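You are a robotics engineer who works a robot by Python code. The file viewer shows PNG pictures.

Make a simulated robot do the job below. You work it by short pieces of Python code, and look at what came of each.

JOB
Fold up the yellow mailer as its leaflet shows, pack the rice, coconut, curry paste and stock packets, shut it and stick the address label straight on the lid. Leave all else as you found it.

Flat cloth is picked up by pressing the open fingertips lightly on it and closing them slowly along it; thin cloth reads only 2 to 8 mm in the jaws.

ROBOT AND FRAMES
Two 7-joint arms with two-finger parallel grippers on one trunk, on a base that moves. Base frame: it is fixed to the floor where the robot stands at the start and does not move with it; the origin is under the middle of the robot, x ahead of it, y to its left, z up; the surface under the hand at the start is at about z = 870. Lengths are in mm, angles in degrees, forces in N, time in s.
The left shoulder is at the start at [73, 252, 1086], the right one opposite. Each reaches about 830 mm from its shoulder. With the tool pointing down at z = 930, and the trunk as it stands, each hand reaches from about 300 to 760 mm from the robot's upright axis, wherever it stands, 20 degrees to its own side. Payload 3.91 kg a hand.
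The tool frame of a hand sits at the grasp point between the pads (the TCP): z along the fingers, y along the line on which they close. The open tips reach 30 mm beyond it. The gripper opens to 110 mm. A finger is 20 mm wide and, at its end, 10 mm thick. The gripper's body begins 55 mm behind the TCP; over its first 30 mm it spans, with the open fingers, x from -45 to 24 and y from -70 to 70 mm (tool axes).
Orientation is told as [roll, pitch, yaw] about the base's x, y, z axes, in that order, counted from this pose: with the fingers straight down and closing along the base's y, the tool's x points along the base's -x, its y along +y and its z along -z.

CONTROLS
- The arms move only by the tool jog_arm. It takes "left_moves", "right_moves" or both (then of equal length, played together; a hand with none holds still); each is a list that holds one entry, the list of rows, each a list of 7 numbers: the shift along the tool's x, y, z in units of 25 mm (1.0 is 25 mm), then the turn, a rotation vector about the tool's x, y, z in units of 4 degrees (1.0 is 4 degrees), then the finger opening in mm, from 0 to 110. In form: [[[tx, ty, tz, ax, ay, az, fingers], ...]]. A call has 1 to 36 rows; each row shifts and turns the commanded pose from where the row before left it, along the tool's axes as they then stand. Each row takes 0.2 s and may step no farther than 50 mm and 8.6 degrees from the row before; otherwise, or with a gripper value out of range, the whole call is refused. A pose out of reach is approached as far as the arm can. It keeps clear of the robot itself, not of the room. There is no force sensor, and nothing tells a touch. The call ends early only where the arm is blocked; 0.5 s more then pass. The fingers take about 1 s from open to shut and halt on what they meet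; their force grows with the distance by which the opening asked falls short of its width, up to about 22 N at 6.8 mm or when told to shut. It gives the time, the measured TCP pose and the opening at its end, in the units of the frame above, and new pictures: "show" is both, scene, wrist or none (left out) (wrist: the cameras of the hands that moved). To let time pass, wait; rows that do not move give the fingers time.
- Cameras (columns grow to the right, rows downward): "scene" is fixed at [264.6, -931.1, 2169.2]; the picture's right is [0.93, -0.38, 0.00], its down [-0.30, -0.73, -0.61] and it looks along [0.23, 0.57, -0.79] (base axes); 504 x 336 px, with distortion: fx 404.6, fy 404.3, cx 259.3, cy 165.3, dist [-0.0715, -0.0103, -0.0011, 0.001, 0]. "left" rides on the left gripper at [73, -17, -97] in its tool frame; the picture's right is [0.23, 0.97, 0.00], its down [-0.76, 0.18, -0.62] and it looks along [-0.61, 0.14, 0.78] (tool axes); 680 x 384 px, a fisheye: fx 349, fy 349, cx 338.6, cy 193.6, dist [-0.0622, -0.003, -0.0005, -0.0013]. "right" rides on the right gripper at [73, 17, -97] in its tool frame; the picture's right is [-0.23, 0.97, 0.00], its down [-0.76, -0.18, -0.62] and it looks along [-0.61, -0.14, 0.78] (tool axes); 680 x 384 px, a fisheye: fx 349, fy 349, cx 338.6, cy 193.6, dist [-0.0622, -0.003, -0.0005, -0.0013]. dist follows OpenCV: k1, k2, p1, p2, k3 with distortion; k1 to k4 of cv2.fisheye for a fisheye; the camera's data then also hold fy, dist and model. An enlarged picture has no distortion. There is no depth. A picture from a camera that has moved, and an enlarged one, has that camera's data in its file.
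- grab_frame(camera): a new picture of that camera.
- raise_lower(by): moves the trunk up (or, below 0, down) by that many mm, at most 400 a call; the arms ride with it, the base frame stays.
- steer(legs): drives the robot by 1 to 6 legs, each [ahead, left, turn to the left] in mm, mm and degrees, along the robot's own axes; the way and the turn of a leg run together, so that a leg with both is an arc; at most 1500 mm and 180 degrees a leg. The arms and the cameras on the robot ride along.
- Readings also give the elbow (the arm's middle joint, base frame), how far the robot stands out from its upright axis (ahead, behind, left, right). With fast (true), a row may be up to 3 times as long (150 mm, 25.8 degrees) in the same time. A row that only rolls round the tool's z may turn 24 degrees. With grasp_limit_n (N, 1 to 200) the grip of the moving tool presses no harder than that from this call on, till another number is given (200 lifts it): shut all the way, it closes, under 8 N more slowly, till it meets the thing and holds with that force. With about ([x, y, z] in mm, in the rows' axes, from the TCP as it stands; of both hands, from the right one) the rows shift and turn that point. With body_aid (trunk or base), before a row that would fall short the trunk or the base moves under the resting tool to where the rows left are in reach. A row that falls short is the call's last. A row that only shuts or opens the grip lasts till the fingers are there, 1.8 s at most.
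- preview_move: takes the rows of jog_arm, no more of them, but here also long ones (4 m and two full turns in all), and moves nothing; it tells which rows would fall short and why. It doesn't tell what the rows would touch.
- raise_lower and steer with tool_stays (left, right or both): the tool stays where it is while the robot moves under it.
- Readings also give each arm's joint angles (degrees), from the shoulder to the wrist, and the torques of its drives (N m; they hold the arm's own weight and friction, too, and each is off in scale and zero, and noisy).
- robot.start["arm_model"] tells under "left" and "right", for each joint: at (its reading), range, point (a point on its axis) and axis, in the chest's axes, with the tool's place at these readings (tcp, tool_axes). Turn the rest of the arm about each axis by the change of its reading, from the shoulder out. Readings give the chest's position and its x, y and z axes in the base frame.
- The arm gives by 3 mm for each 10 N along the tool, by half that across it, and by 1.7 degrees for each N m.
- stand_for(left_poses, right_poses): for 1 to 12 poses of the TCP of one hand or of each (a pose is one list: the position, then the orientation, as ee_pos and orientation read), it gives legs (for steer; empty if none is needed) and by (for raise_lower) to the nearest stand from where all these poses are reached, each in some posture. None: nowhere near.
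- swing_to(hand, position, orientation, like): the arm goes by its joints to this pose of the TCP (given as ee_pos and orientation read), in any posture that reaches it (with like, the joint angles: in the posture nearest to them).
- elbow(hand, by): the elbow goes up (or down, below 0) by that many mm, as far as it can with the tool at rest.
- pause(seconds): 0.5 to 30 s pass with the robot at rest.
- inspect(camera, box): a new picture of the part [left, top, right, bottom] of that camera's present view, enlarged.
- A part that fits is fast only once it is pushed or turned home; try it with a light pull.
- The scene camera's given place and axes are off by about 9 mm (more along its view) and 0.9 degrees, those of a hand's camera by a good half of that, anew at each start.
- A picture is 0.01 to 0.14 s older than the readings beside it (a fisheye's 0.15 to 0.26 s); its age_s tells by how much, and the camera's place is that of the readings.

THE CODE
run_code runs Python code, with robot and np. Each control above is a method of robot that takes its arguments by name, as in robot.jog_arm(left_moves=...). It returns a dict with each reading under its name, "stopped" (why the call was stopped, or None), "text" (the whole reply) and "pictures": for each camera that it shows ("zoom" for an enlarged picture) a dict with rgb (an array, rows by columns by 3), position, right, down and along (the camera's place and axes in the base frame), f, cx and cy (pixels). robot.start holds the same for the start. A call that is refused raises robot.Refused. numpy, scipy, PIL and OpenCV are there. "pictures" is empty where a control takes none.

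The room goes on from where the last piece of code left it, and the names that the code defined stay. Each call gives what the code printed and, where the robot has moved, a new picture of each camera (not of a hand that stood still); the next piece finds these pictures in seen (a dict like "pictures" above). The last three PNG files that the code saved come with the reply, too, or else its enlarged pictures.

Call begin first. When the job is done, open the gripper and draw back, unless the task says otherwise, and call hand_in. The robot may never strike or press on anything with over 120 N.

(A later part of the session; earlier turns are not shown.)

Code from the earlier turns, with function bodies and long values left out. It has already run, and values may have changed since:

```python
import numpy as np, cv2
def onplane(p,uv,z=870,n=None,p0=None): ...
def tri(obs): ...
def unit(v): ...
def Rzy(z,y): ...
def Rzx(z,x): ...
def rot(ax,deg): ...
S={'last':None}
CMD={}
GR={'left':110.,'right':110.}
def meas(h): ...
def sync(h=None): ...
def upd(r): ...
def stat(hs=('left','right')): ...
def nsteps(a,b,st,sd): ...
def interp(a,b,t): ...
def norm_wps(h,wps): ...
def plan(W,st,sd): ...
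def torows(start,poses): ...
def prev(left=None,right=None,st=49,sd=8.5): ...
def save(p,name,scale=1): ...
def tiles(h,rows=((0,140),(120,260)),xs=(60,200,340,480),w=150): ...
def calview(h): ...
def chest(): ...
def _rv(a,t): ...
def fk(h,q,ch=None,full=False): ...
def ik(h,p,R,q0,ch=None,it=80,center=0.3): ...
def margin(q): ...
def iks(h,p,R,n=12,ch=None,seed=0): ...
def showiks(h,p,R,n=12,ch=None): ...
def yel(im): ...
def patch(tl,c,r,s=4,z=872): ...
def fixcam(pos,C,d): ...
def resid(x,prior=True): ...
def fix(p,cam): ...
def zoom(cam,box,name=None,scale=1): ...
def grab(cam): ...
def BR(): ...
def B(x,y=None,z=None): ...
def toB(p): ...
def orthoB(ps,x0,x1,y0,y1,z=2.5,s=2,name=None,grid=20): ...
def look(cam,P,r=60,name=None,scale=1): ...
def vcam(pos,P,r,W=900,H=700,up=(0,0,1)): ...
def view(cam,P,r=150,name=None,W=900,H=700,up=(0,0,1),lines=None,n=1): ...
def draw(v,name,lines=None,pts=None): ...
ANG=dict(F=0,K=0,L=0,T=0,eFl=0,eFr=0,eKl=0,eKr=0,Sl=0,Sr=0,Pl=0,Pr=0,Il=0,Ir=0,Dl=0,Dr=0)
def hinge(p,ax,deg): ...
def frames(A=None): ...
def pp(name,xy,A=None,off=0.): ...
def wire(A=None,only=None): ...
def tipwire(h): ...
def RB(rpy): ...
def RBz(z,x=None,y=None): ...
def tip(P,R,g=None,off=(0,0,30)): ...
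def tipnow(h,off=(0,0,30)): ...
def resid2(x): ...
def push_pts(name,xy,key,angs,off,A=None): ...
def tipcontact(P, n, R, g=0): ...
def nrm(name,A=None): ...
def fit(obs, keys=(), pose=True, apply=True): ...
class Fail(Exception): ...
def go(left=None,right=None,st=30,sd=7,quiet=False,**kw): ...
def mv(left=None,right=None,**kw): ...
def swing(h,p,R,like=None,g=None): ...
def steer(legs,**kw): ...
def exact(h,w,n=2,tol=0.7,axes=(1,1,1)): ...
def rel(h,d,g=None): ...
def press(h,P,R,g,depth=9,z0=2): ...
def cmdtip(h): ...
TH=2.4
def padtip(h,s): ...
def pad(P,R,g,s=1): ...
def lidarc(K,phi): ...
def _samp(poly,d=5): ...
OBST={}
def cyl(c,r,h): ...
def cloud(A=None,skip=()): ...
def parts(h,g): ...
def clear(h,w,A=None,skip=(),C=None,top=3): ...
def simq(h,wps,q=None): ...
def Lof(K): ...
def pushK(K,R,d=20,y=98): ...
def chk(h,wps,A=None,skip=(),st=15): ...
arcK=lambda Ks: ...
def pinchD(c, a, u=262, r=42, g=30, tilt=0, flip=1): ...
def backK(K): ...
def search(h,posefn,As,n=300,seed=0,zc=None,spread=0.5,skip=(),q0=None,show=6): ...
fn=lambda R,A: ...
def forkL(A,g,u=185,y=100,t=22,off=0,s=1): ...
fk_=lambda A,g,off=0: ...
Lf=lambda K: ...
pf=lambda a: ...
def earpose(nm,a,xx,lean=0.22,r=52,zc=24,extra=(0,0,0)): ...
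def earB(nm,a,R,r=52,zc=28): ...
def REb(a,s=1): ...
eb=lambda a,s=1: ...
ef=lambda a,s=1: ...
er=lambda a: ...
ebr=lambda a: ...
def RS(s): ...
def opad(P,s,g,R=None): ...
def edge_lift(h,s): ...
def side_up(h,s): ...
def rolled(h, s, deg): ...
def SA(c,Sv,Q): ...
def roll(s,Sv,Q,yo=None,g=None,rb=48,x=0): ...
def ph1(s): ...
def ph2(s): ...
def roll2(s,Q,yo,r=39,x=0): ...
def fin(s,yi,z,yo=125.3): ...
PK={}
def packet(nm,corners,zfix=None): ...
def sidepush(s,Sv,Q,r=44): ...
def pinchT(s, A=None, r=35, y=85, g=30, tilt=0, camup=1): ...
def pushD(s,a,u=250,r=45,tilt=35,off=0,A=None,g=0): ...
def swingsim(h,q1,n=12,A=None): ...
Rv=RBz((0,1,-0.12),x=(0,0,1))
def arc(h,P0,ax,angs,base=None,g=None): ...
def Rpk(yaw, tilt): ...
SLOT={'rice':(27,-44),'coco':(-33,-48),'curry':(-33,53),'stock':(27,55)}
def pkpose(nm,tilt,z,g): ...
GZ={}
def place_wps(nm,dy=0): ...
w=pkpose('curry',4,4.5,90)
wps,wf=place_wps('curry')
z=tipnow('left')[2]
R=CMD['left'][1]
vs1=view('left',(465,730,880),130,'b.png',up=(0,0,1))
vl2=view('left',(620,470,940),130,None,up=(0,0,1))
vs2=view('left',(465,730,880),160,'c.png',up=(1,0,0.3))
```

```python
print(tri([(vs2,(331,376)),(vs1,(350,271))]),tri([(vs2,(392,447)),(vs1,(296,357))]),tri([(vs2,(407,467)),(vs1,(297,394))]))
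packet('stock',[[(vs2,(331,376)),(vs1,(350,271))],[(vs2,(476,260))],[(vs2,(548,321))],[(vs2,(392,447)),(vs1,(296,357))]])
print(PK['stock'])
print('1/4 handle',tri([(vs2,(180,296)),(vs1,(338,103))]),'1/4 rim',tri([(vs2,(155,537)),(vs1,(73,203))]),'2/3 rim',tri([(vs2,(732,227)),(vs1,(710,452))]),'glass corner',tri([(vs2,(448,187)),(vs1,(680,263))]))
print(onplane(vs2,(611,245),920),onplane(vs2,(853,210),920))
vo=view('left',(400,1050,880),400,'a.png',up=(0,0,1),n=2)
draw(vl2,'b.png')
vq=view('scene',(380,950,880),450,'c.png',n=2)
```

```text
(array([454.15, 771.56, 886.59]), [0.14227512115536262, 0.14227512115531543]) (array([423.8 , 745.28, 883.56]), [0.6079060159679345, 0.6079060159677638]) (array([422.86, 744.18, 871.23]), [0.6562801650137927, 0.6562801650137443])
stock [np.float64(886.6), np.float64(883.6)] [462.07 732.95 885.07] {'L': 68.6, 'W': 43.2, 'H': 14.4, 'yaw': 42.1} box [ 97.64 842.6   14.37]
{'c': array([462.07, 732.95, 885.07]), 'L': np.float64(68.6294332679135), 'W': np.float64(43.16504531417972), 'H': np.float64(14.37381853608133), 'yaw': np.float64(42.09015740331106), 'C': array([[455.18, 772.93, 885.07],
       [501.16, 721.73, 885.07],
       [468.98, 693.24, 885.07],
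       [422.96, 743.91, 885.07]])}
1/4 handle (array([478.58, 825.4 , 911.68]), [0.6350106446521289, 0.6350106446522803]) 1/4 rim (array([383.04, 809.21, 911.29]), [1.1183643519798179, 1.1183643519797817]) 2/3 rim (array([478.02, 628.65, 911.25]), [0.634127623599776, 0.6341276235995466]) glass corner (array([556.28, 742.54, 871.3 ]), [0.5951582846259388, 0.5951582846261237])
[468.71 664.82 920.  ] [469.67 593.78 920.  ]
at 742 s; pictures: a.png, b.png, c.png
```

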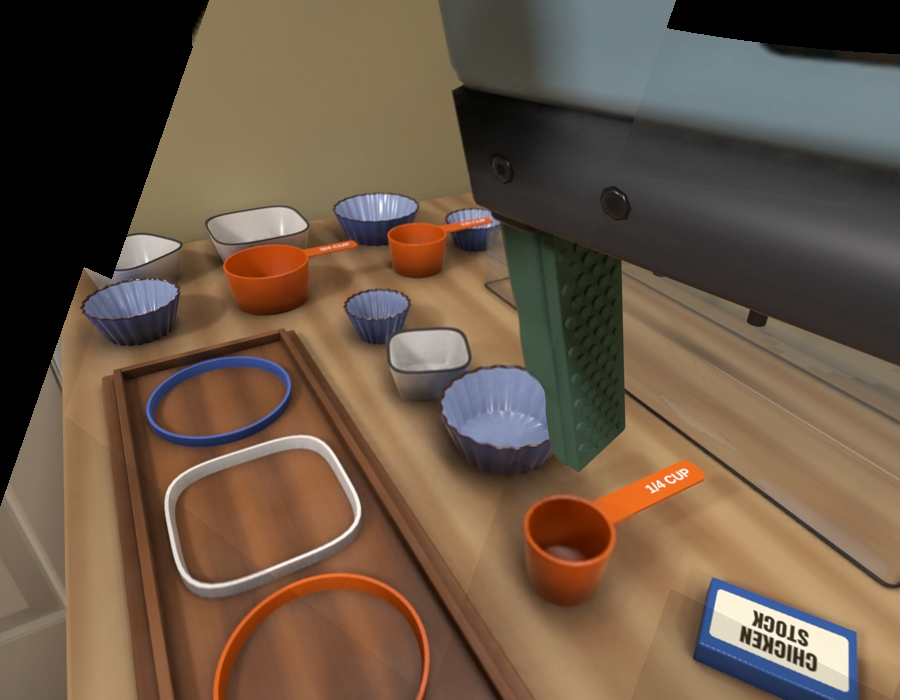

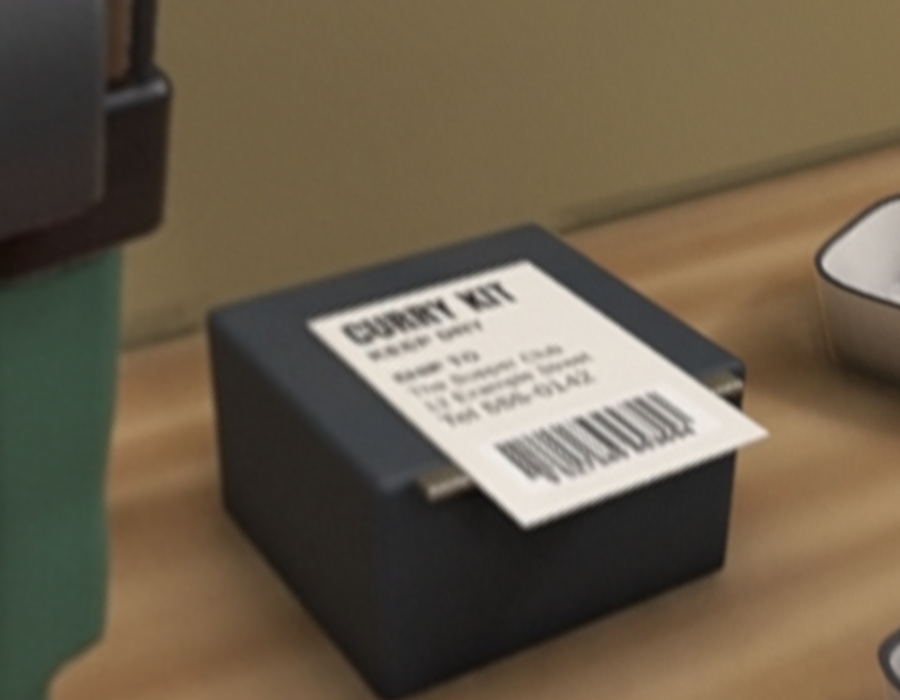

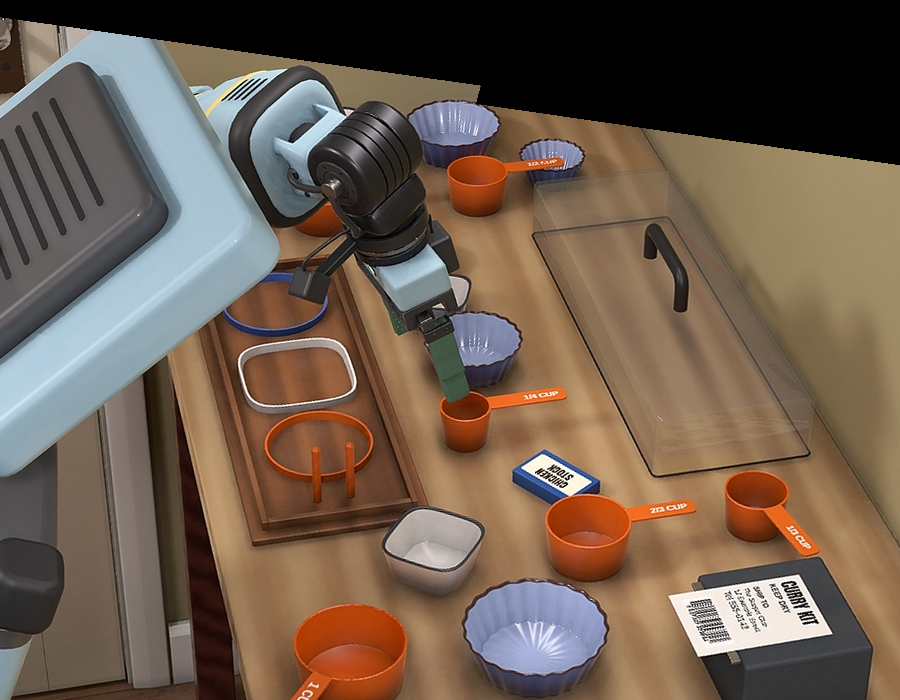

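```python
OBST['c14']=np.r_[cyl((383,809),26,42),np.linspace((405,813,912),(480,826,912),15)]
OBST['c23']=np.r_[cyl((478,629),38,42),np.linspace((515,633,912),(590,645,912),15)]
OBST['wb']=cyl((345,635),55,45); OBST['bb']=cyl((425,505),62,50); OBST['gc']=cyl((485,380),32,42); OBST['c1']=cyl((265,490),45,52)
OBST['glass']=np.array([(556+a*0.989-b*0.148,742+a*0.148+b*0.989,870.7+z) for a in (0,40,80) for b in range(0,200,10) for z in (0,40,80)])
w1=pkpose('stock',17,110,88); w2=pkpose('stock',17,30,88); w3=pkpose('stock',17,6,88)
chk('left',[w1,w2,w3])
if mv(left=[w1,w2]):
    exact('left',w2)
    vp=view('left',PK['stock']['c'],90,'b.png',lines=[np.r_[PK[k]['C'],PK[k]['C'][:1]] for k in ('stock',)]+tipwire('left'),up=(1,1,0.3))
```

```text
chk left 19 [(3.1, 'tip+', 'table', 18), (3.1, 'tip-', 'table', 18), (9.5, 'fin-', 'c23', 18), (9.6, 'tip-', 'stock', 17), (9.7, 'tip+', 'stock', 17), (19.4, 'fin-', 'stock', 18)]
left [454.3 729.2 928.2] [0.1, -17.0, 42.0] g 88.4 err [-2.6  0.9 -1.2] 0.1 J [93, 52, -78, 84, -116, 81, -110] elb [122, 804, 1129]
left tip [ 99.84 843.7   29.81] err [ 0.78 -0.   -0.19]
at 746 s; pictures: scene, left, b.png
```

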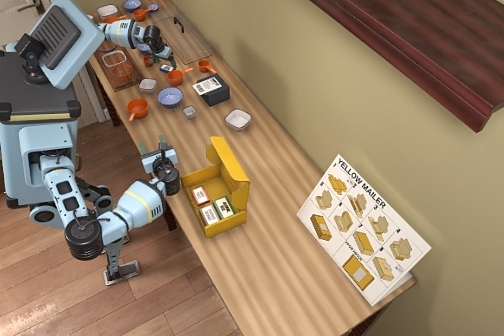

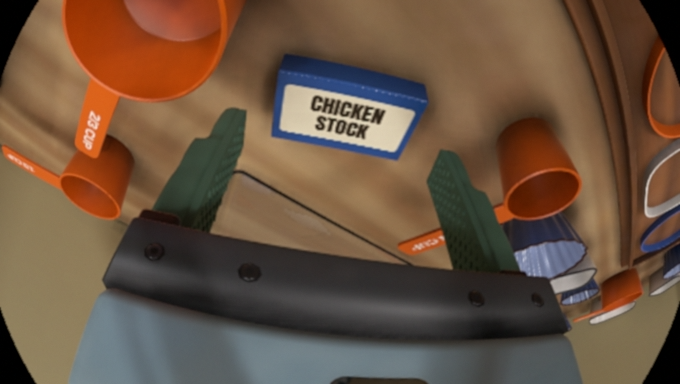

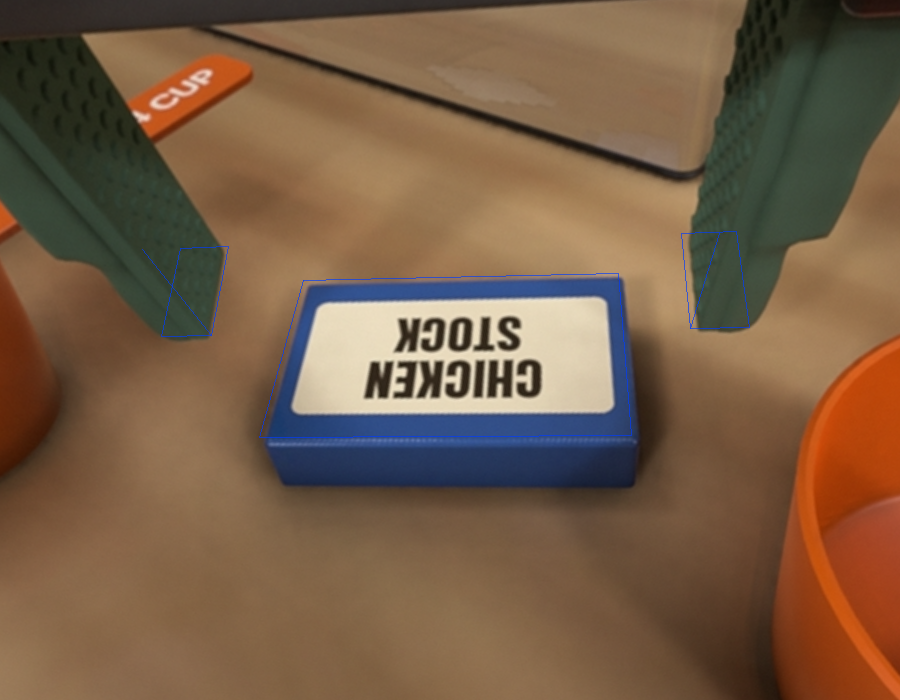

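```python
mv(left=[(None,None,83)]); mv(left=[rel('left',[0,0,-21],83)],st=8); exact('left',pkpose('stock',17,5,83))
go(left=[(None,None,78),(None,None,73),(None,None,67),(None,None,55),(None,None,40),(None,None,40)],grasp_limit_n=16)
GZ['stock']=tipnow('left')[2]; print(tipnow('left'))
mv(left=[rel('left',[0,0,30])],st=10)
mv(left=[rel('left',[0,0,70]),(np.array([340,650,1070.]),Rpk(10,17))],st=25)
```

```text
left [457.7 728.4 929.1] [0.1, -16.9, 42.3] g 83.3 err [-1.6  1.4 -0.2] 0.3 J [94, 51, -78, 83, -116, 82, -109] elb [128, 800, 1126]
left [459.7 728.2 909.3] [0.1, -16.9, 42.3] g 83.3 err [0.4 1.2 1. ] 0.3 J [92, 50, -78, 82, -117, 79, -110] elb [134, 800, 1123]
left tip [ 98.26 845.01   5.3 ] err [-0.82  1.2   0.31]
left [456.2 729.5 904.8] [0.1, -16.9, 42.3] g 69.3 err [ 0.   1.4 -0.2] 0.3 J [91, 51, -78, 82, -118, 79, -109] elb [129, 799, 1121]
[ 98.36 845.01   5.4 ]
left [455.8 729.2 934.7] [0.1, -16.9, 42.3] g 69.3 err [-0.4  1.1 -0.3] 0.3 J [94, 52, -77, 84, -116, 82, -110] elb [124, 804, 1132]
left [ 341.4  650.5 1067.4] [0.2, -16.9, 10.1] g 69.3 err [ 1.4  0.5 -2.6] 0.3 J [104, 66, -71, 119, -101, 94, -123] elb [66, 844, 1185]
at 755 s; pictures: scene, left
```

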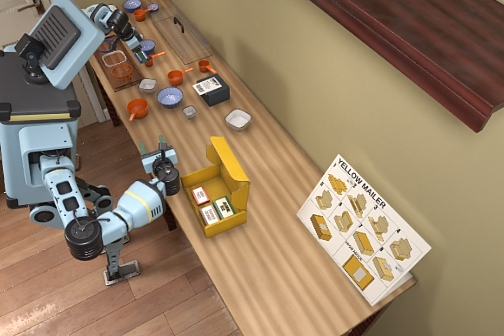

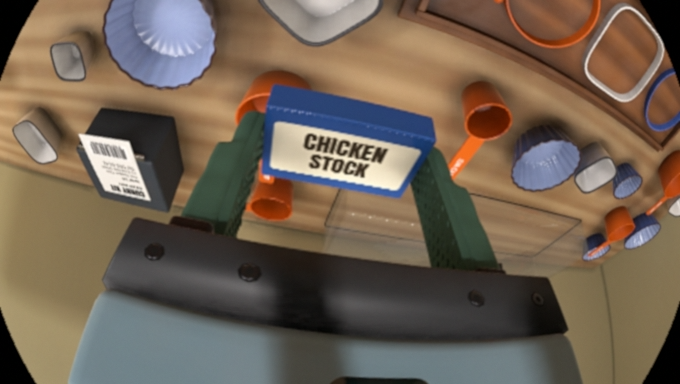

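```python
steer([[30,-448,0]]); upd(robot.pause(seconds=0.5)); sync(); stat()
for k in ('stock',): OBST.pop(k,None)
SLOT['stock']=(25,56)
wps,wf=place_wps('stock')
chk('left',[(p,R,70) for p,R,g in wps+[wf]])
mv(left=wps[:2]); upd(robot.pause(seconds=0.5))
va=view('left',B((0,20,10)),150,'a.png',lines=wire(only=['base','F','Sl','Sr','Il','Ir']),up=(1,0,0.3))
vb=view('right',B((10,0,80)),200,'b.png',lines=wire())
```

```text
base [-39.2, -146.5, 4.4] chest [-12.4, -145.0, 1197.8] tips [ 11.58 330.08 169.4 ] [-110.52 -242.28  239.6 ]
left [ 404.4  213.6 1068.9] [0.1, -16.9, 10.1] g 69.3 err [0. 0. 0.] 0.0 J [104, 66, -71, 119, -101, 94, -123] elb [127, 409, 1179]
right [ 332.5 -395.4 1113.4] [1.0, 83.1, -85.5] g 59.6 err [0. 0. 0.] 0.0 J [93, 90, -82, 119, -8, 60, -96] elb [79, -724, 1187]
chk left 31 [(2.8, 'tip+', 'base', 30), (2.8, 'tip-', 'base', 30), (6.6, 'body', 'Il', 30), (6.6, 'body', 'Pl', 30), (6.7, 'body', 'Sl', 30), (10.8, 'fin+', 'Il', 26)]
left [ 376.1  -58.1 1021.5] [0.0, -17.0, 4.2] g 69.3 err [-1.5  3.7 -2.9] 0.1 J [104, 24, -81, 120, -110, 100, -88] elb [292, 244, 1158]
at 763 s; pictures: scene, right, left, a.png, b.png
```

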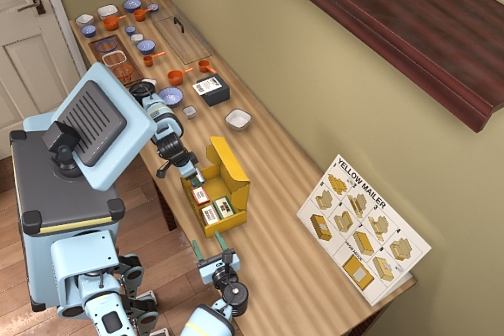

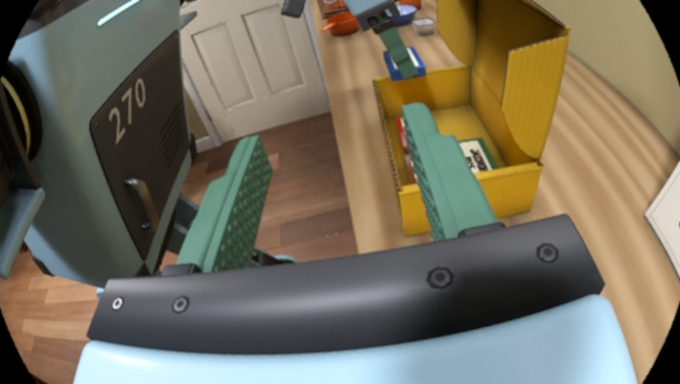

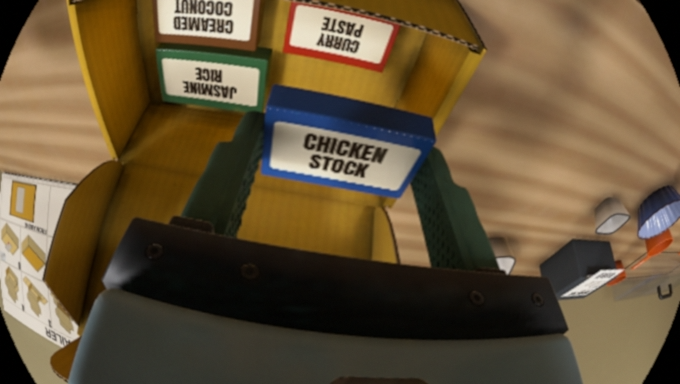

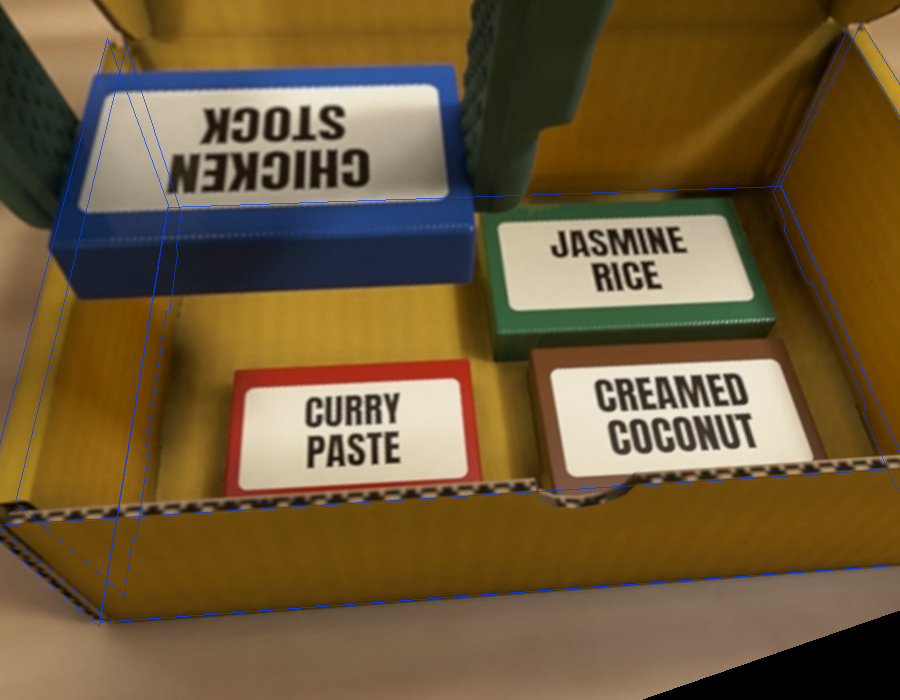

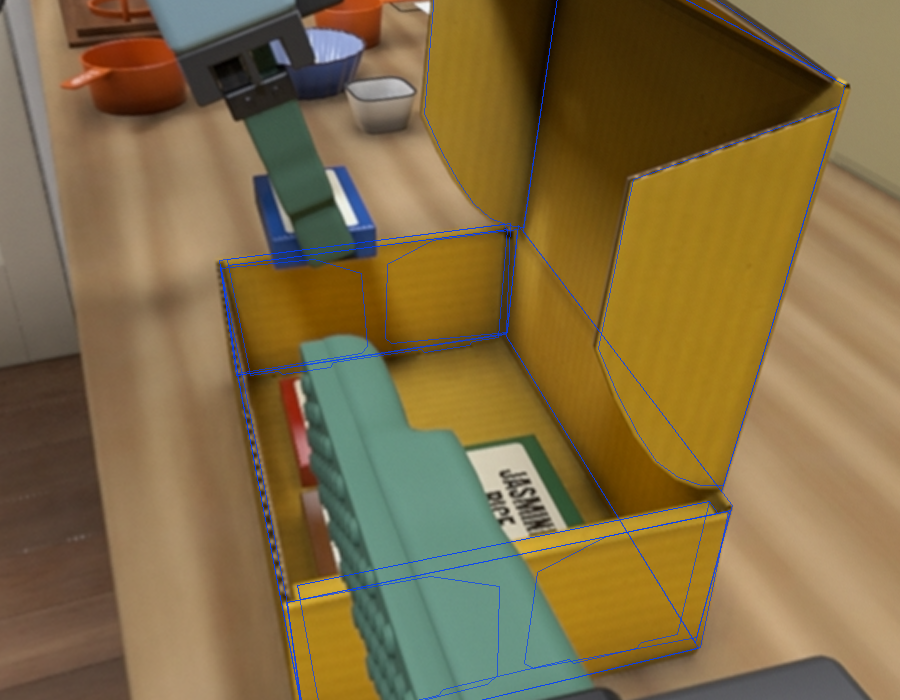

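```python
SLOT['stock']=(24,58)
wps,wf=place_wps('stock')
mv(left=wps[2:3],st=15); w=tip((25.8,58,28),wps[2][1]); mv(left=[w],st=12); exact('left',w)
mv(left=[rel('left',[0,0,-13])],st=5); z=tipnow('left')[2]; print(tipnow('left'))
mv(left=[rel('left',[0,0,GZ['stock']+2.2-z])],st=4); print(tipnow('left'))
GR['left']=69; go(left=[(None,None,73),(None,None,77),(None,None,77)],grasp_limit_n=200)
mv(left=[rel('left',[-4,0,24])],st=10)
R=CMD['left'][1]
mv(left=[tip((-10,54,70),R),tip((-35,40,130),R,105),tip((-45,0,150),R,105)])
upd(robot.pause(seconds=0.5))
va=view('left',B((0,0,10)),160,'a.png',up=(1,0,0.3))
```

```text
left [404.2 -57.3 951.7] [0.1, -17.0, 4.2] g 69.3 err [-0.5  0.5 -2.7] 0.1 J [98, 24, -86, 114, -118, 92, -92] elb [288, 244, 1122]
left [437.6 -53.1 926.1] [0.0, -17.0, 4.2] g 69.3 err [-0.5  2.3 -1.3] 0.1 J [96, 24, -88, 106, -120, 88, -98] elb [285, 237, 1114]
left tip [26.3  57.58 29.41] err [ 0.53 -0.39  1.41]
left [437.6 -56.2 913.1] [0.0, -17.0, 4.2] g 69.3 err [-1.2  0.7 -2.8] 0.1 J [95, 23, -89, 105, -122, 87, -98] elb [290, 232, 1110]
[25.28 57.26 13.71]
left [438.  -56.3 909. ] [0.1, -17.0, 4.2] g 69.3 err [-0.8  0.6 -0.8] 0.1 J [95, 23, -89, 104, -122, 86, -98] elb [287, 234, 1106]
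[25.67 57.18  9.61]
left [438.  -56.3 908.7] [0.1, -17.0, 4.2] g 76.7 err [-0.8  0.6 -1.1] 0.1 J [95, 23, -89, 104, -122, 86, -98] elb [287, 234, 1106]
left [433.9 -56.6 931.6] [0.1, -17.0, 4.2] g 76.7 err [-0.9  0.6 -2.2] 0.1 J [97, 23, -88, 106, -120, 88, -97] elb [288, 232, 1115]
left [ 369.3 -118.5 1048.8] [0.2, -17.1, 4.2] g 104.5 err [-2.3 -0.2 -0.6] 0.3 J [110, 14, -82, 114, -105, 100, -83] elb [315, 186, 1190]
at 773 s; pictures: scene, left, a.png
```

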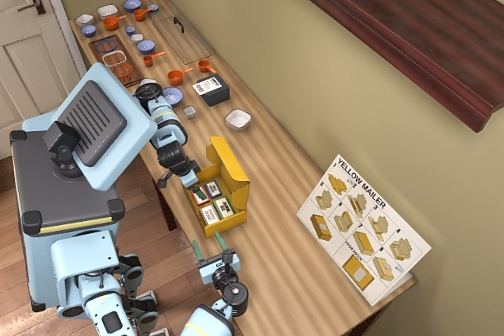

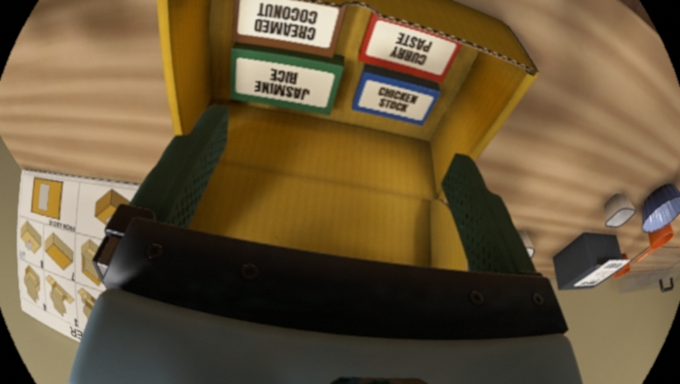

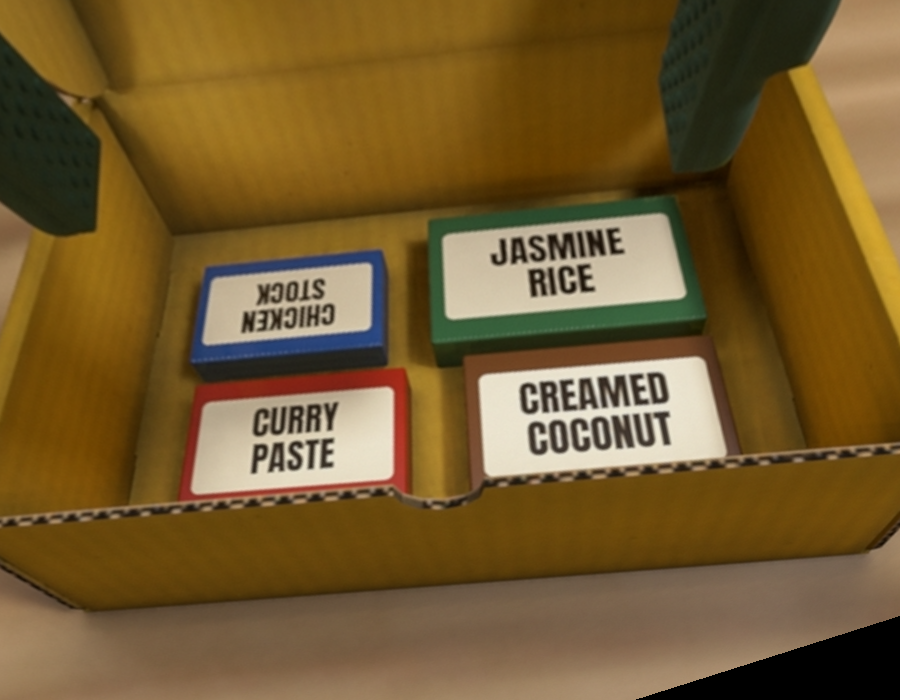

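```python
def pushP(c,xy,A,R,off=0,g=0):
    n=-frames(A)[c][:3,2]; P=pp(c,xy,A)[0]+n*(TH/2+off); Rb=BR().T@R
    cs=np.array([(x,y*(g/2+10),30) for x in(-10,10) for y in(-1,1)])@Rb.T
    d=cs@n; wgt=np.exp(-(d-d.min())/1.5); q=(cs*wgt[:,None]).sum(0)/wgt.sum(); q=q+n*(d.min()-q@n)
    return (B(P-q),R,g)
Rl=RBz((-0.15,-0.72,-0.68),x=(0,-0.68,0.72))
Rr=RBz((0.25,0.95,-0.15),x=(0,0,1))
def LA(th,T=None):
    A={'L':180-th-ANG['K']-90}
    if T is not None: A['T']=T
    return A
th0=180-ANG['K']-ANG['L']-90+0; print('lid elevation (from closed)',180-ANG['K']-ANG['L'])
def LA(th,T=None):
    A={'L':180-th-ANG['K']}
    if T is not None: A['T']=T
    return A
for th in (96,80,60,45,30,18,0):
    w=pushP('L',(275,82),LA(th),Rl); print(th,np.round(toB(w[0]+w[1]@[0,0,30])),clear('left',w,LA(th)))
for th,T in ((30,65),(30,85),(30,103),(18,103)):
    w=pushP('T',(307.5+33,-75),LA(th,T),Rr); print(th,T,np.round(toB(w[0]+w[1]@[0,0,30])),clear('right',w,LA(th,T)),np.round(pp('T',(374.5,0),LA(th,T))))
w0=pushP('L',(275,82),LA(96),Rl,off=16)
wps=[tip((-50,250,190),CMD['left'][1],40),tip((0,270,220),Rl,0),(w0[0]+BR()@[10,110,40],Rl,0),w0]
chk('left',wps)
mv(left=wps,right=[tip((-20,-260,170),RBz((0,1,-0.05),x=(0,0,1)),100)]); exact('left',w0)
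va=view('right',B((20,-50,130)),200,'a.png',lines=wire())
vb=view('left',B((70,110,110)),120,'b.png',lines=wire())
```

```text
lid elevation (from closed) 95.75002472588011
96 [108.  84. 191.] [(0.2, 'tip+', 'L'), (3.7, 'tip+', 'Dl'), (-1.3, 'fin+', 'L'), (-0.9, 'fin+', 'T'), (-0.3, 'fin+', 'Dl')]
80 [ 74.  76. 199.] [(0.7, 'tip+', 'L'), (9.7, 'tip-', 'L'), (4.4, 'fin+', 'L'), (5.5, 'fin+', 'Dl'), (6.6, 'fin+', 'T')]
60 [ 34.  74. 187.] [(1.0, 'tip+', 'L'), (8.2, 'tip-', 'L'), (10.4, 'fin+', 'L'), (12.5, 'fin+', 'Dl'), (16.7, 'fin+', 'T')]
45 [  8.  74. 168.] [(1.0, 'tip+', 'L'), (6.7, 'tip-', 'L'), (14.4, 'fin+', 'L'), (16.0, 'fin+', 'Dl'), (23.2, 'fin+', 'T')]
30 [-12.  74. 143.] [(1.1, 'tip+', 'L'), (4.2, 'tip-', 'L'), (17.3, 'fin+', 'L'), (18.8, 'fin+', 'Dl'), (23.1, 'fin-', 'L')]
18 [-23.  74. 120.] [(1.2, 'tip+', 'L'), (2.4, 'tip-', 'L'), (19.0, 'fin+', 'L'), (20.2, 'fin+', 'Dl'), (21.9, 'fin-', 'L')]
0 [-44.  76.  84.] [(1.0, 'tip-', 'L'), (2.1, 'tip+', 'L'), (19.0, 'fin-', 'L'), (20.4, 'fin+', 'L'), (20.7, 'fin-', 'Dl')]
30 65 [-87. -71. 144.] [(0.1, 'tip+', 'T'), (6.1, 'tip-', 'T'), (4.9, 'fin+', 'T'), (12.6, 'fin-', 'T'), (29.7, 'fin+', 'L')] [[-105.    0.  113.]]
30 85 [-79. -71. 135.] [(0.1, 'tip+', 'T'), (8.3, 'tip-', 'T'), (4.8, 'fin+', 'T'), (16.1, 'fin-', 'T'), (21.6, 'fin+', 'L')] [[-89.   0.  97.]]
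30 103 [-71. -71. 130.] [(0.3, 'tip+', 'T'), (9.6, 'tip-', 'T'), (4.5, 'fin+', 'T'), (13.9, 'fin+', 'L'), (15.5, 'fin+', 'Dr')] [[-70.   0.  87.]]
18 103 [-77. -72.  92.] [(0.3, 'tip+', 'T'), (7.5, 'tip-', 'F'), (4.1, 'fin+', 'T'), (10.6, 'fin+', 'F'), (11.2, 'fin+', 'Pr')] [[-69.   0.  55.]]
chk left 54 [(14.9, 'fin+', 'L', 53), (15.6, 'fin+', 'T', 53), (16.2, 'fin+', 'Dl', 52), (16.7, 'tip+', 'L', 53), (18.6, 'tip+', 'Dl', 51), (28.9, 'fin-', 'L', 53)]
left [ 544.3   -0.7 1077.8] [8.5, 46.5, 94.1] g 0.2 err [-1.7 -0.9 -2.9] 0.2 J [104, 28, -73, 64, -58, 80, -60] elb [282, 262, 1164]
right [ 427.6 -405.9 1044.2] [0.9, 87.0, -84.8] g 99.4 err [ 1.5 -0.8  2. ] 0.2 J [86, 73, -83, 94, -5, 69, -106] elb [164, -697, 1142]
left tip [125.7   83.77 190.17] err [ 1.43 -0.28  0.61]
at 782 s; pictures: scene, right, left, a.png, b.png
```

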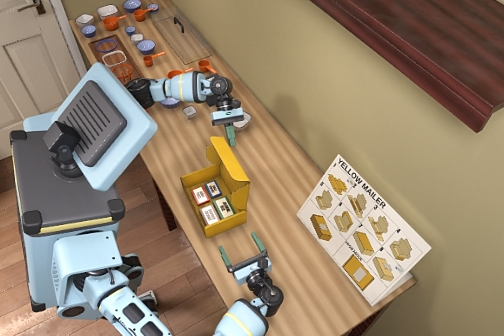

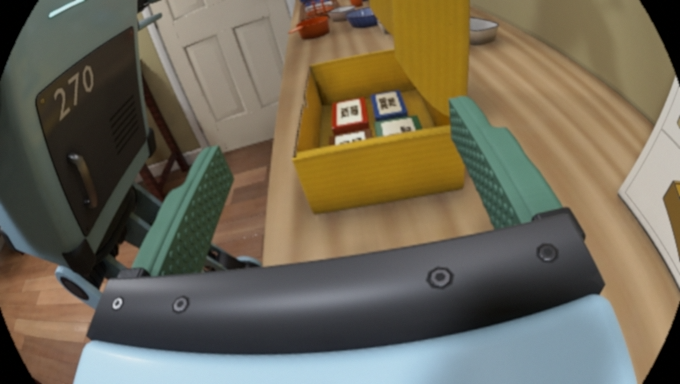

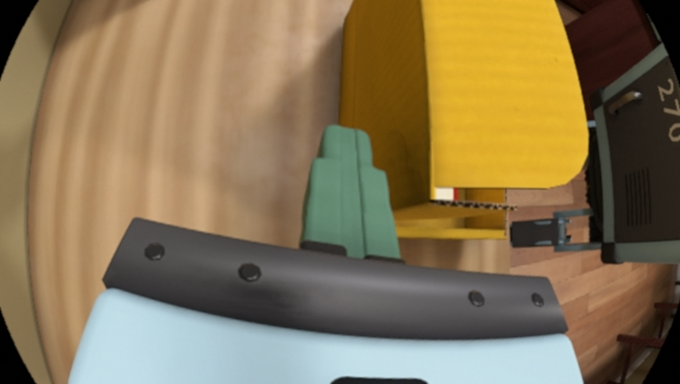

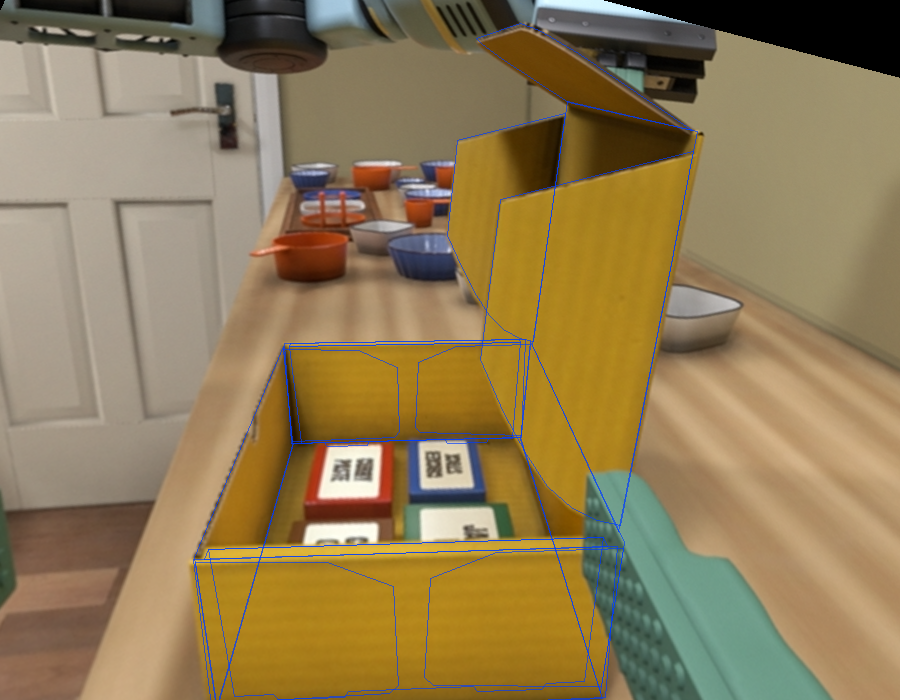

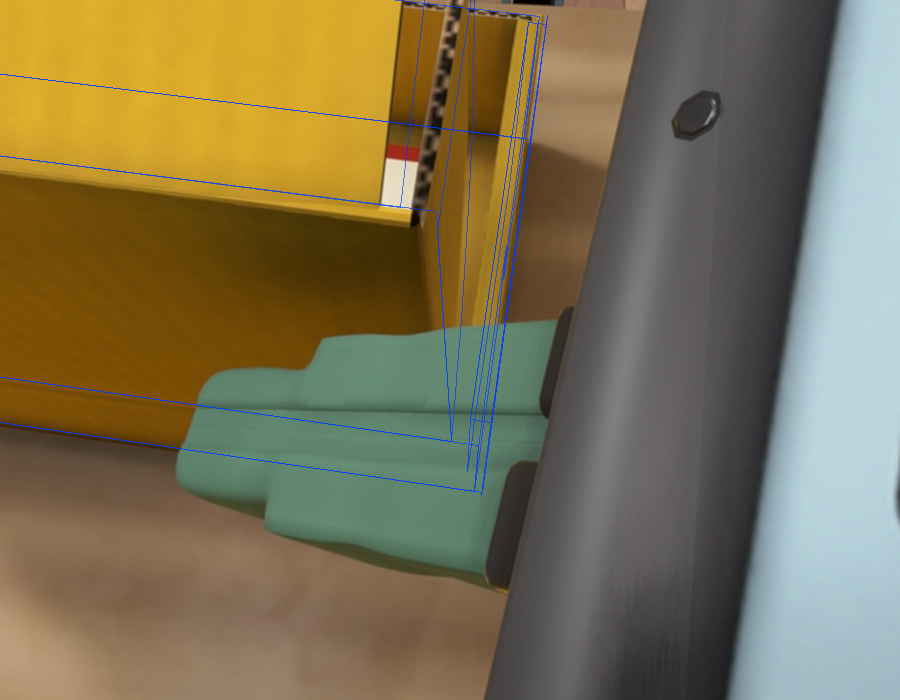

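```python
def lidgo(ths,st=8,**kw): return mv(left=[pushP('L',(275,82),LA(t),Rl) for t in ths],st=st,**kw)
lidgo([96,90,84,78,72,67,62,58])
upd(robot.pause(seconds=0.5))
ANG.update(LA(58))
va=view('right',B((20,-50,110)),170,'a.png',lines=wire())
vb=view('left',B((40,115,100)),90,'b.png')
v4=view('scene',B((30,-90,100)),120,'c.png')
```

```text
left [ 451.9  -14.  1074.6] [8.5, 46.6, 94.2] g 0.2 err [-0.9  2.6 -1.2] 0.2 J [102, 41, -75, 94, -59, 70, -46] elb [239, 324, 1158]
at 786 s; pictures: scene, left, a.png, b.png, c.png
```

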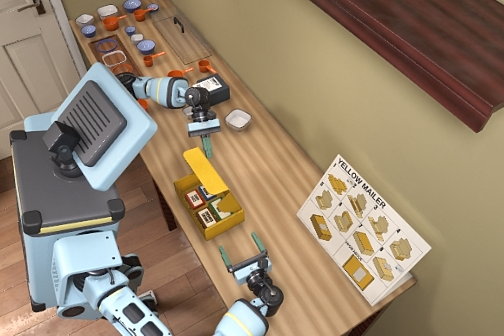

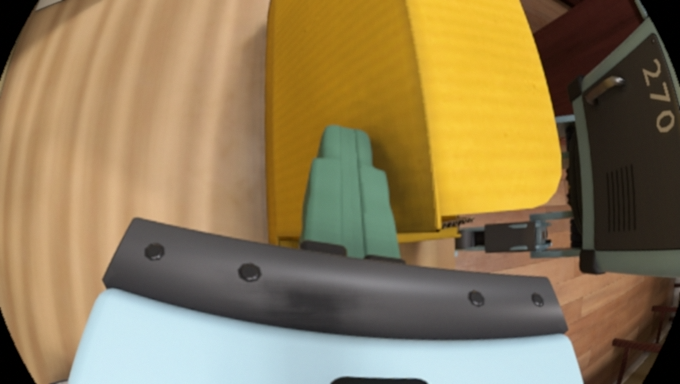

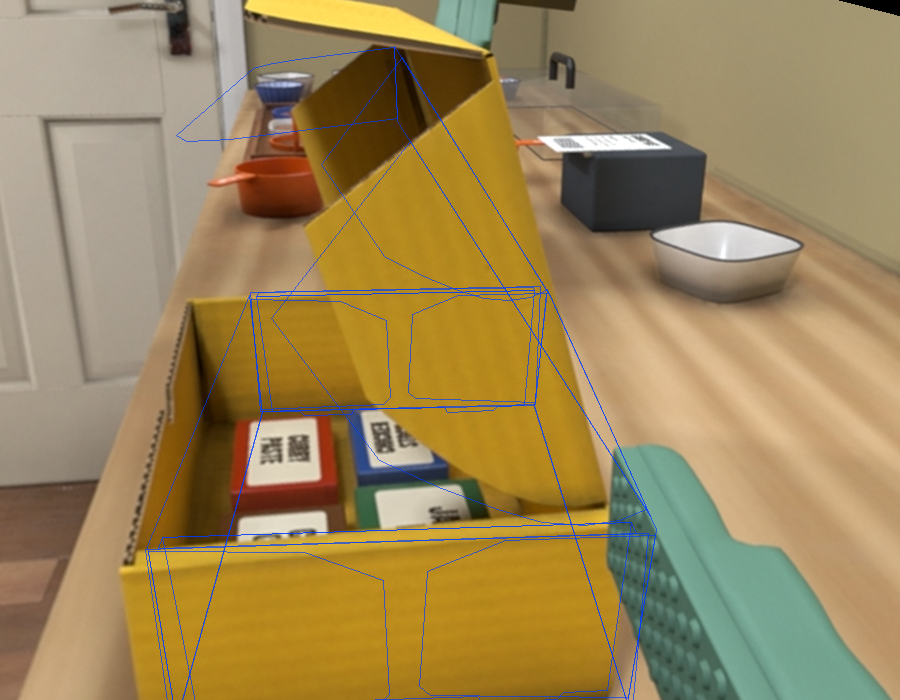

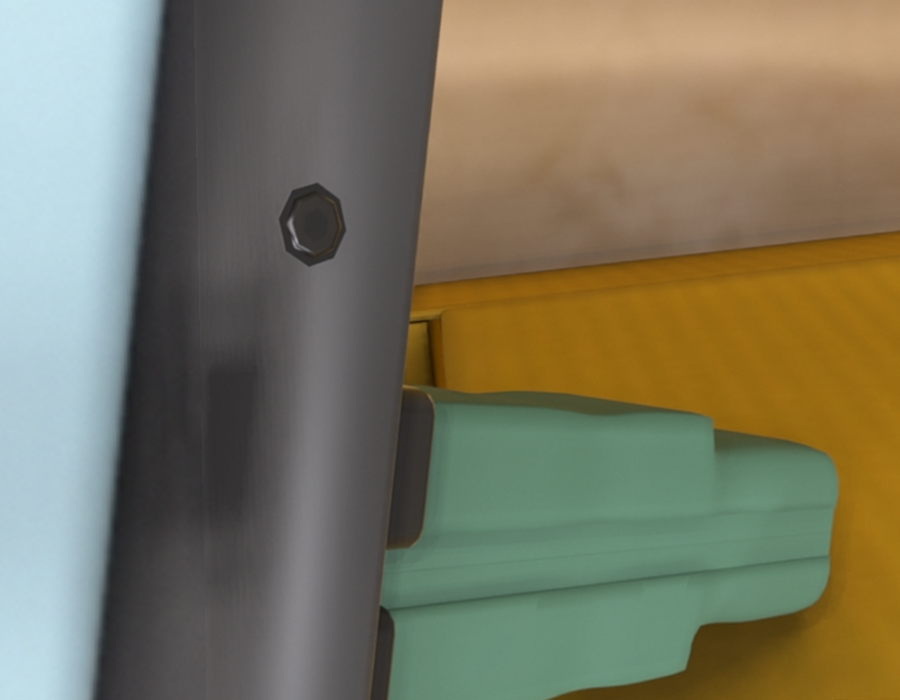

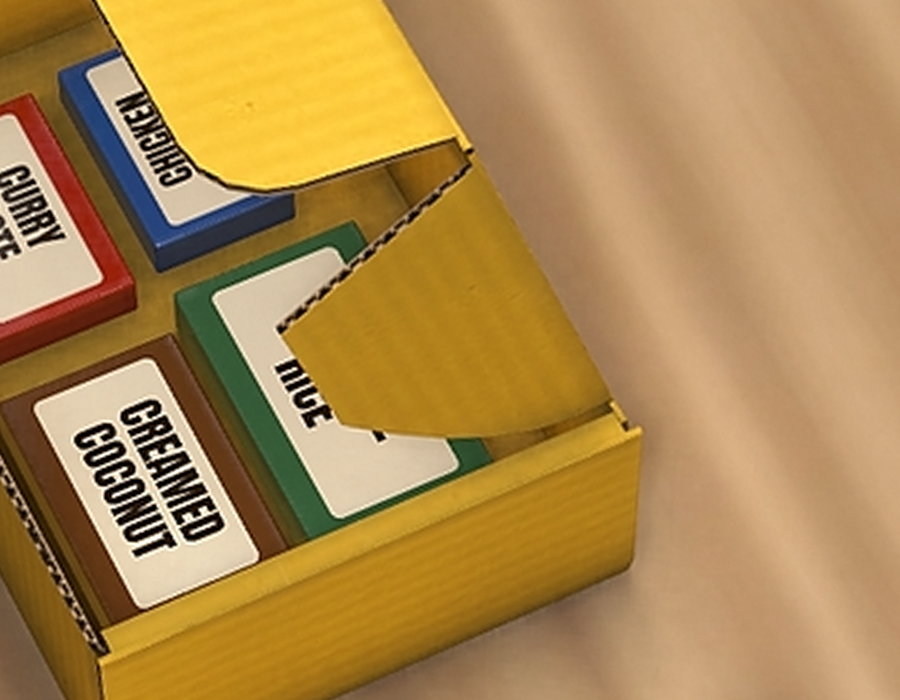

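```python
lidgo([64,72,80,88],st=12)
upd(robot.pause(seconds=1))
va=view('right',B((0,-50,130)),200,'a.png')
v4=view('scene',B((10,0,130)),230,'c.png')
```

```text
left [ 511.5   -5.7 1085.7] [8.6, 46.6, 94.1] g 0.2 err [-1.7  0.9 -2.1] 0.0 J [103, 33, -74, 76, -58, 77, -54] elb [268, 289, 1164]
at 789 s; pictures: scene, left, a.png, c.png
```

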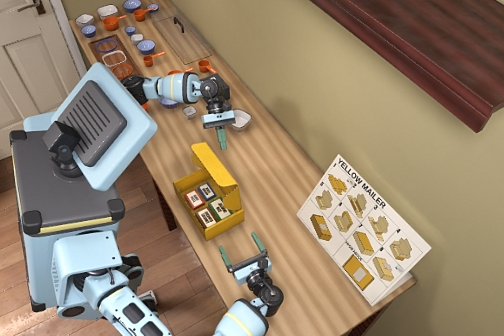

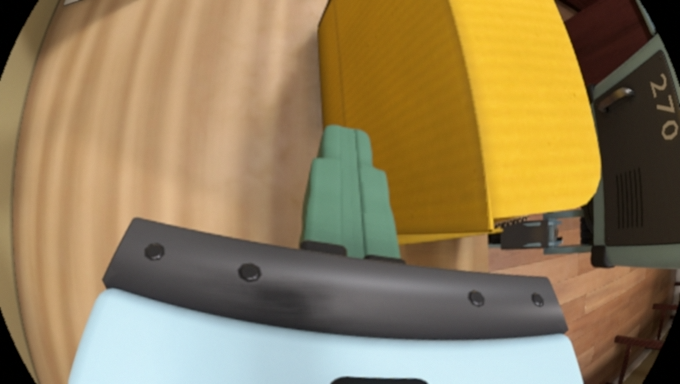

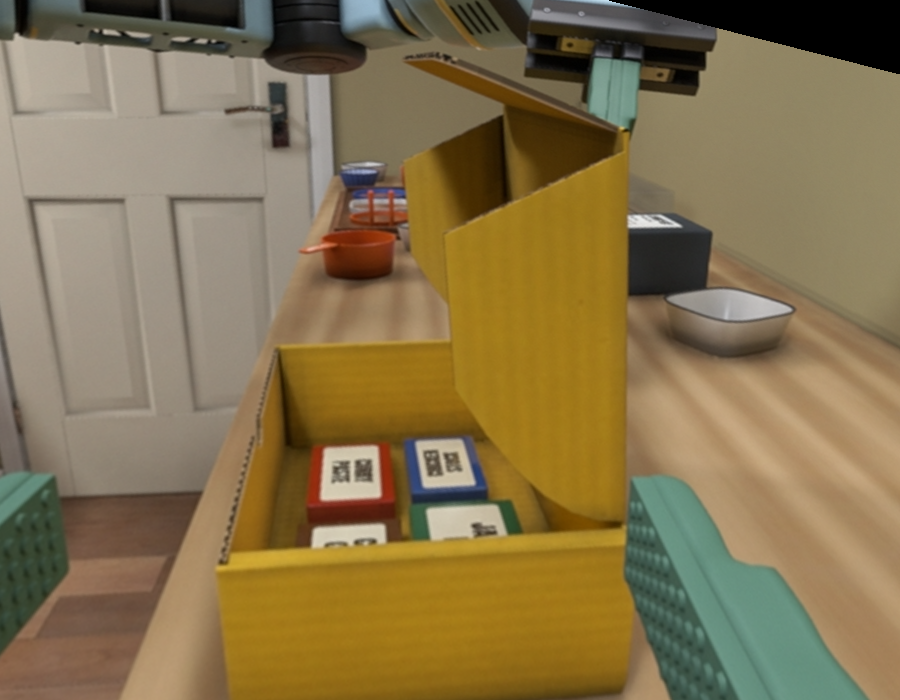

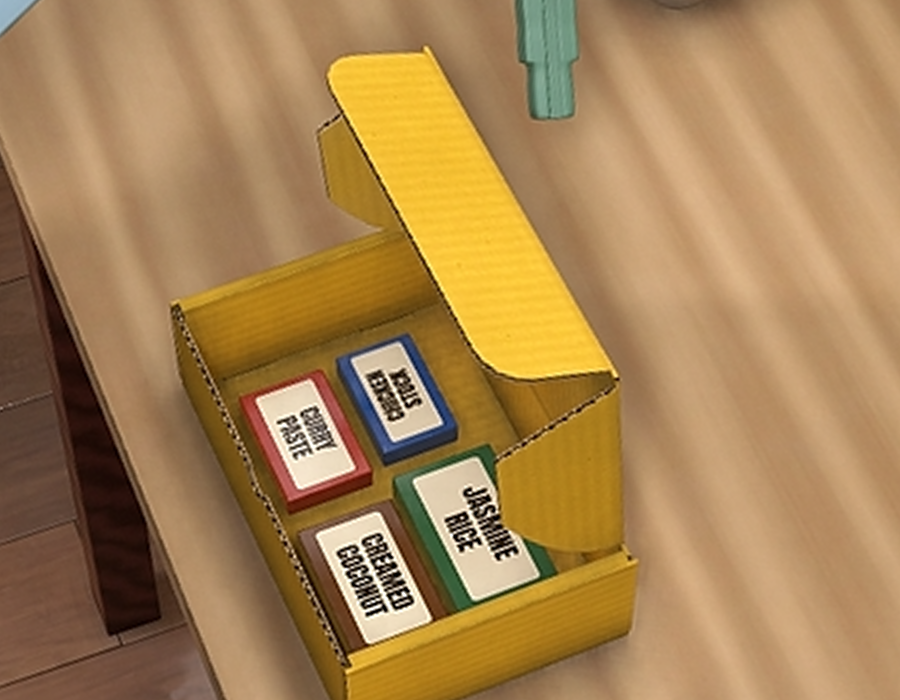

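```python
ANG.update(LA(85))
obs=[(va,(277,349),'F',(-152,120.5)),(va,(287,445),'base',(-78.3,115.8),1.2),(va,(224,562),'F',(-152,-120.5)),(va,(626,131),'L',(307.5,-112.5)),(va,(447,233),'Dr',(279,-176)),(va,(406,160),'Dl',(279,176)),(va,(626,524),'K',(152.5,-120.5)),
 (v4,(175,308),'F',(-152,120.5)),(v4,(346,664),'F',(-152,-120.5)),(v4,(636,560),'Sr',(80.5,-197)),(v4,(497,458),'Dr',(279,-176)),(v4,(318,133),'Dl',(279,176)),(v4,(617,378),'L',(307.5,-112.5)),(v4,(428,47),'L',(307.5,112.5)),(v4,(625,548),'K',(152.5,-120.5)),(v4,(477,355),'T',(374.5,-88)),(v4,(329,84),'T',(374.5,88))]
fit(obs,keys=['L','T','Dl','Dr','K','F'])
print('theta',180-ANG['K']-ANG['L'])
draw(va,'a.png',wire()); draw(v4,'c.png',wire())
print('table edge',[toB(onplane(v4,uv,870.7)) for uv in ((0,150),(100,400),(200,650))])
```

```text
pose [ 405.25 -115.06  870.7 ] 11.13 d [-20.    -0.58   7.01] {'L': 2.0, 'T': 66.9, 'Dl': 97.5, 'Dr': 87.7, 'K': 91.9, 'F': 89.7} res [0.8 2.5 0.4 0.7 1.  0.8 3.7 1.1 1.  1.4 0.4 0.9 1.3 1.8 1.3 1.8 0.9]
theta 86.13987475407497
table edge [array([-119.49,  324.01,    0.  ]), array([-126.08,  128.42,    0.  ]), array([-131.91,  -44.19,    0.  ])]
at 789 s; pictures: a.png, c.png
```

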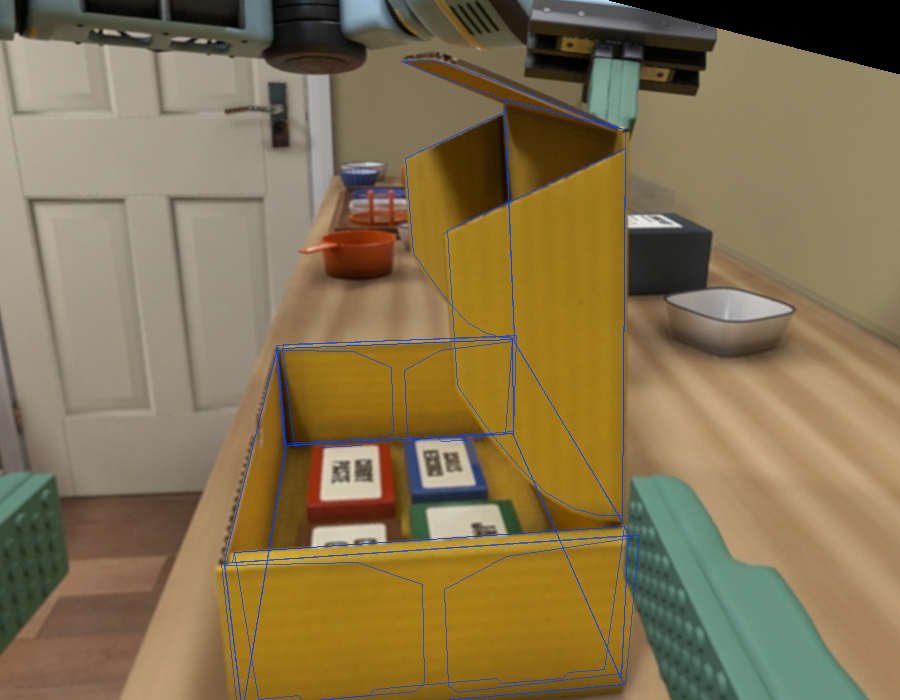

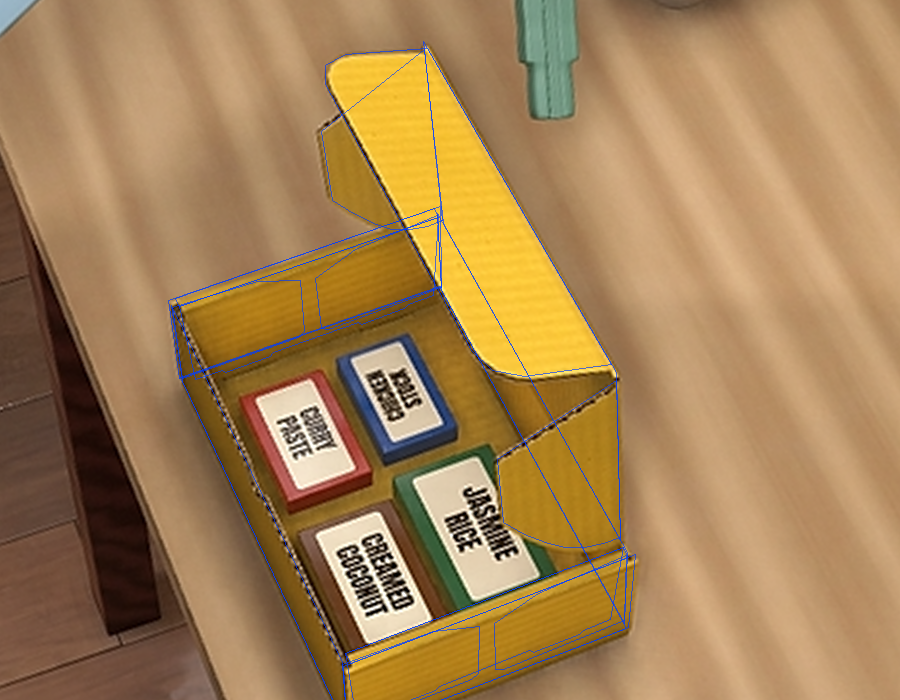

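```python
s1=view('scene',B((0,0,60)),160,'c.png',n=2,W=1000,H=900)
r1=view('right',B((0,-120,60)),110,'a.png',n=1)
r2=view('right',B((0,110,70)),120,'b.png',n=1)
```

```text
at 789 s; pictures: c.png, a.png, b.png
```

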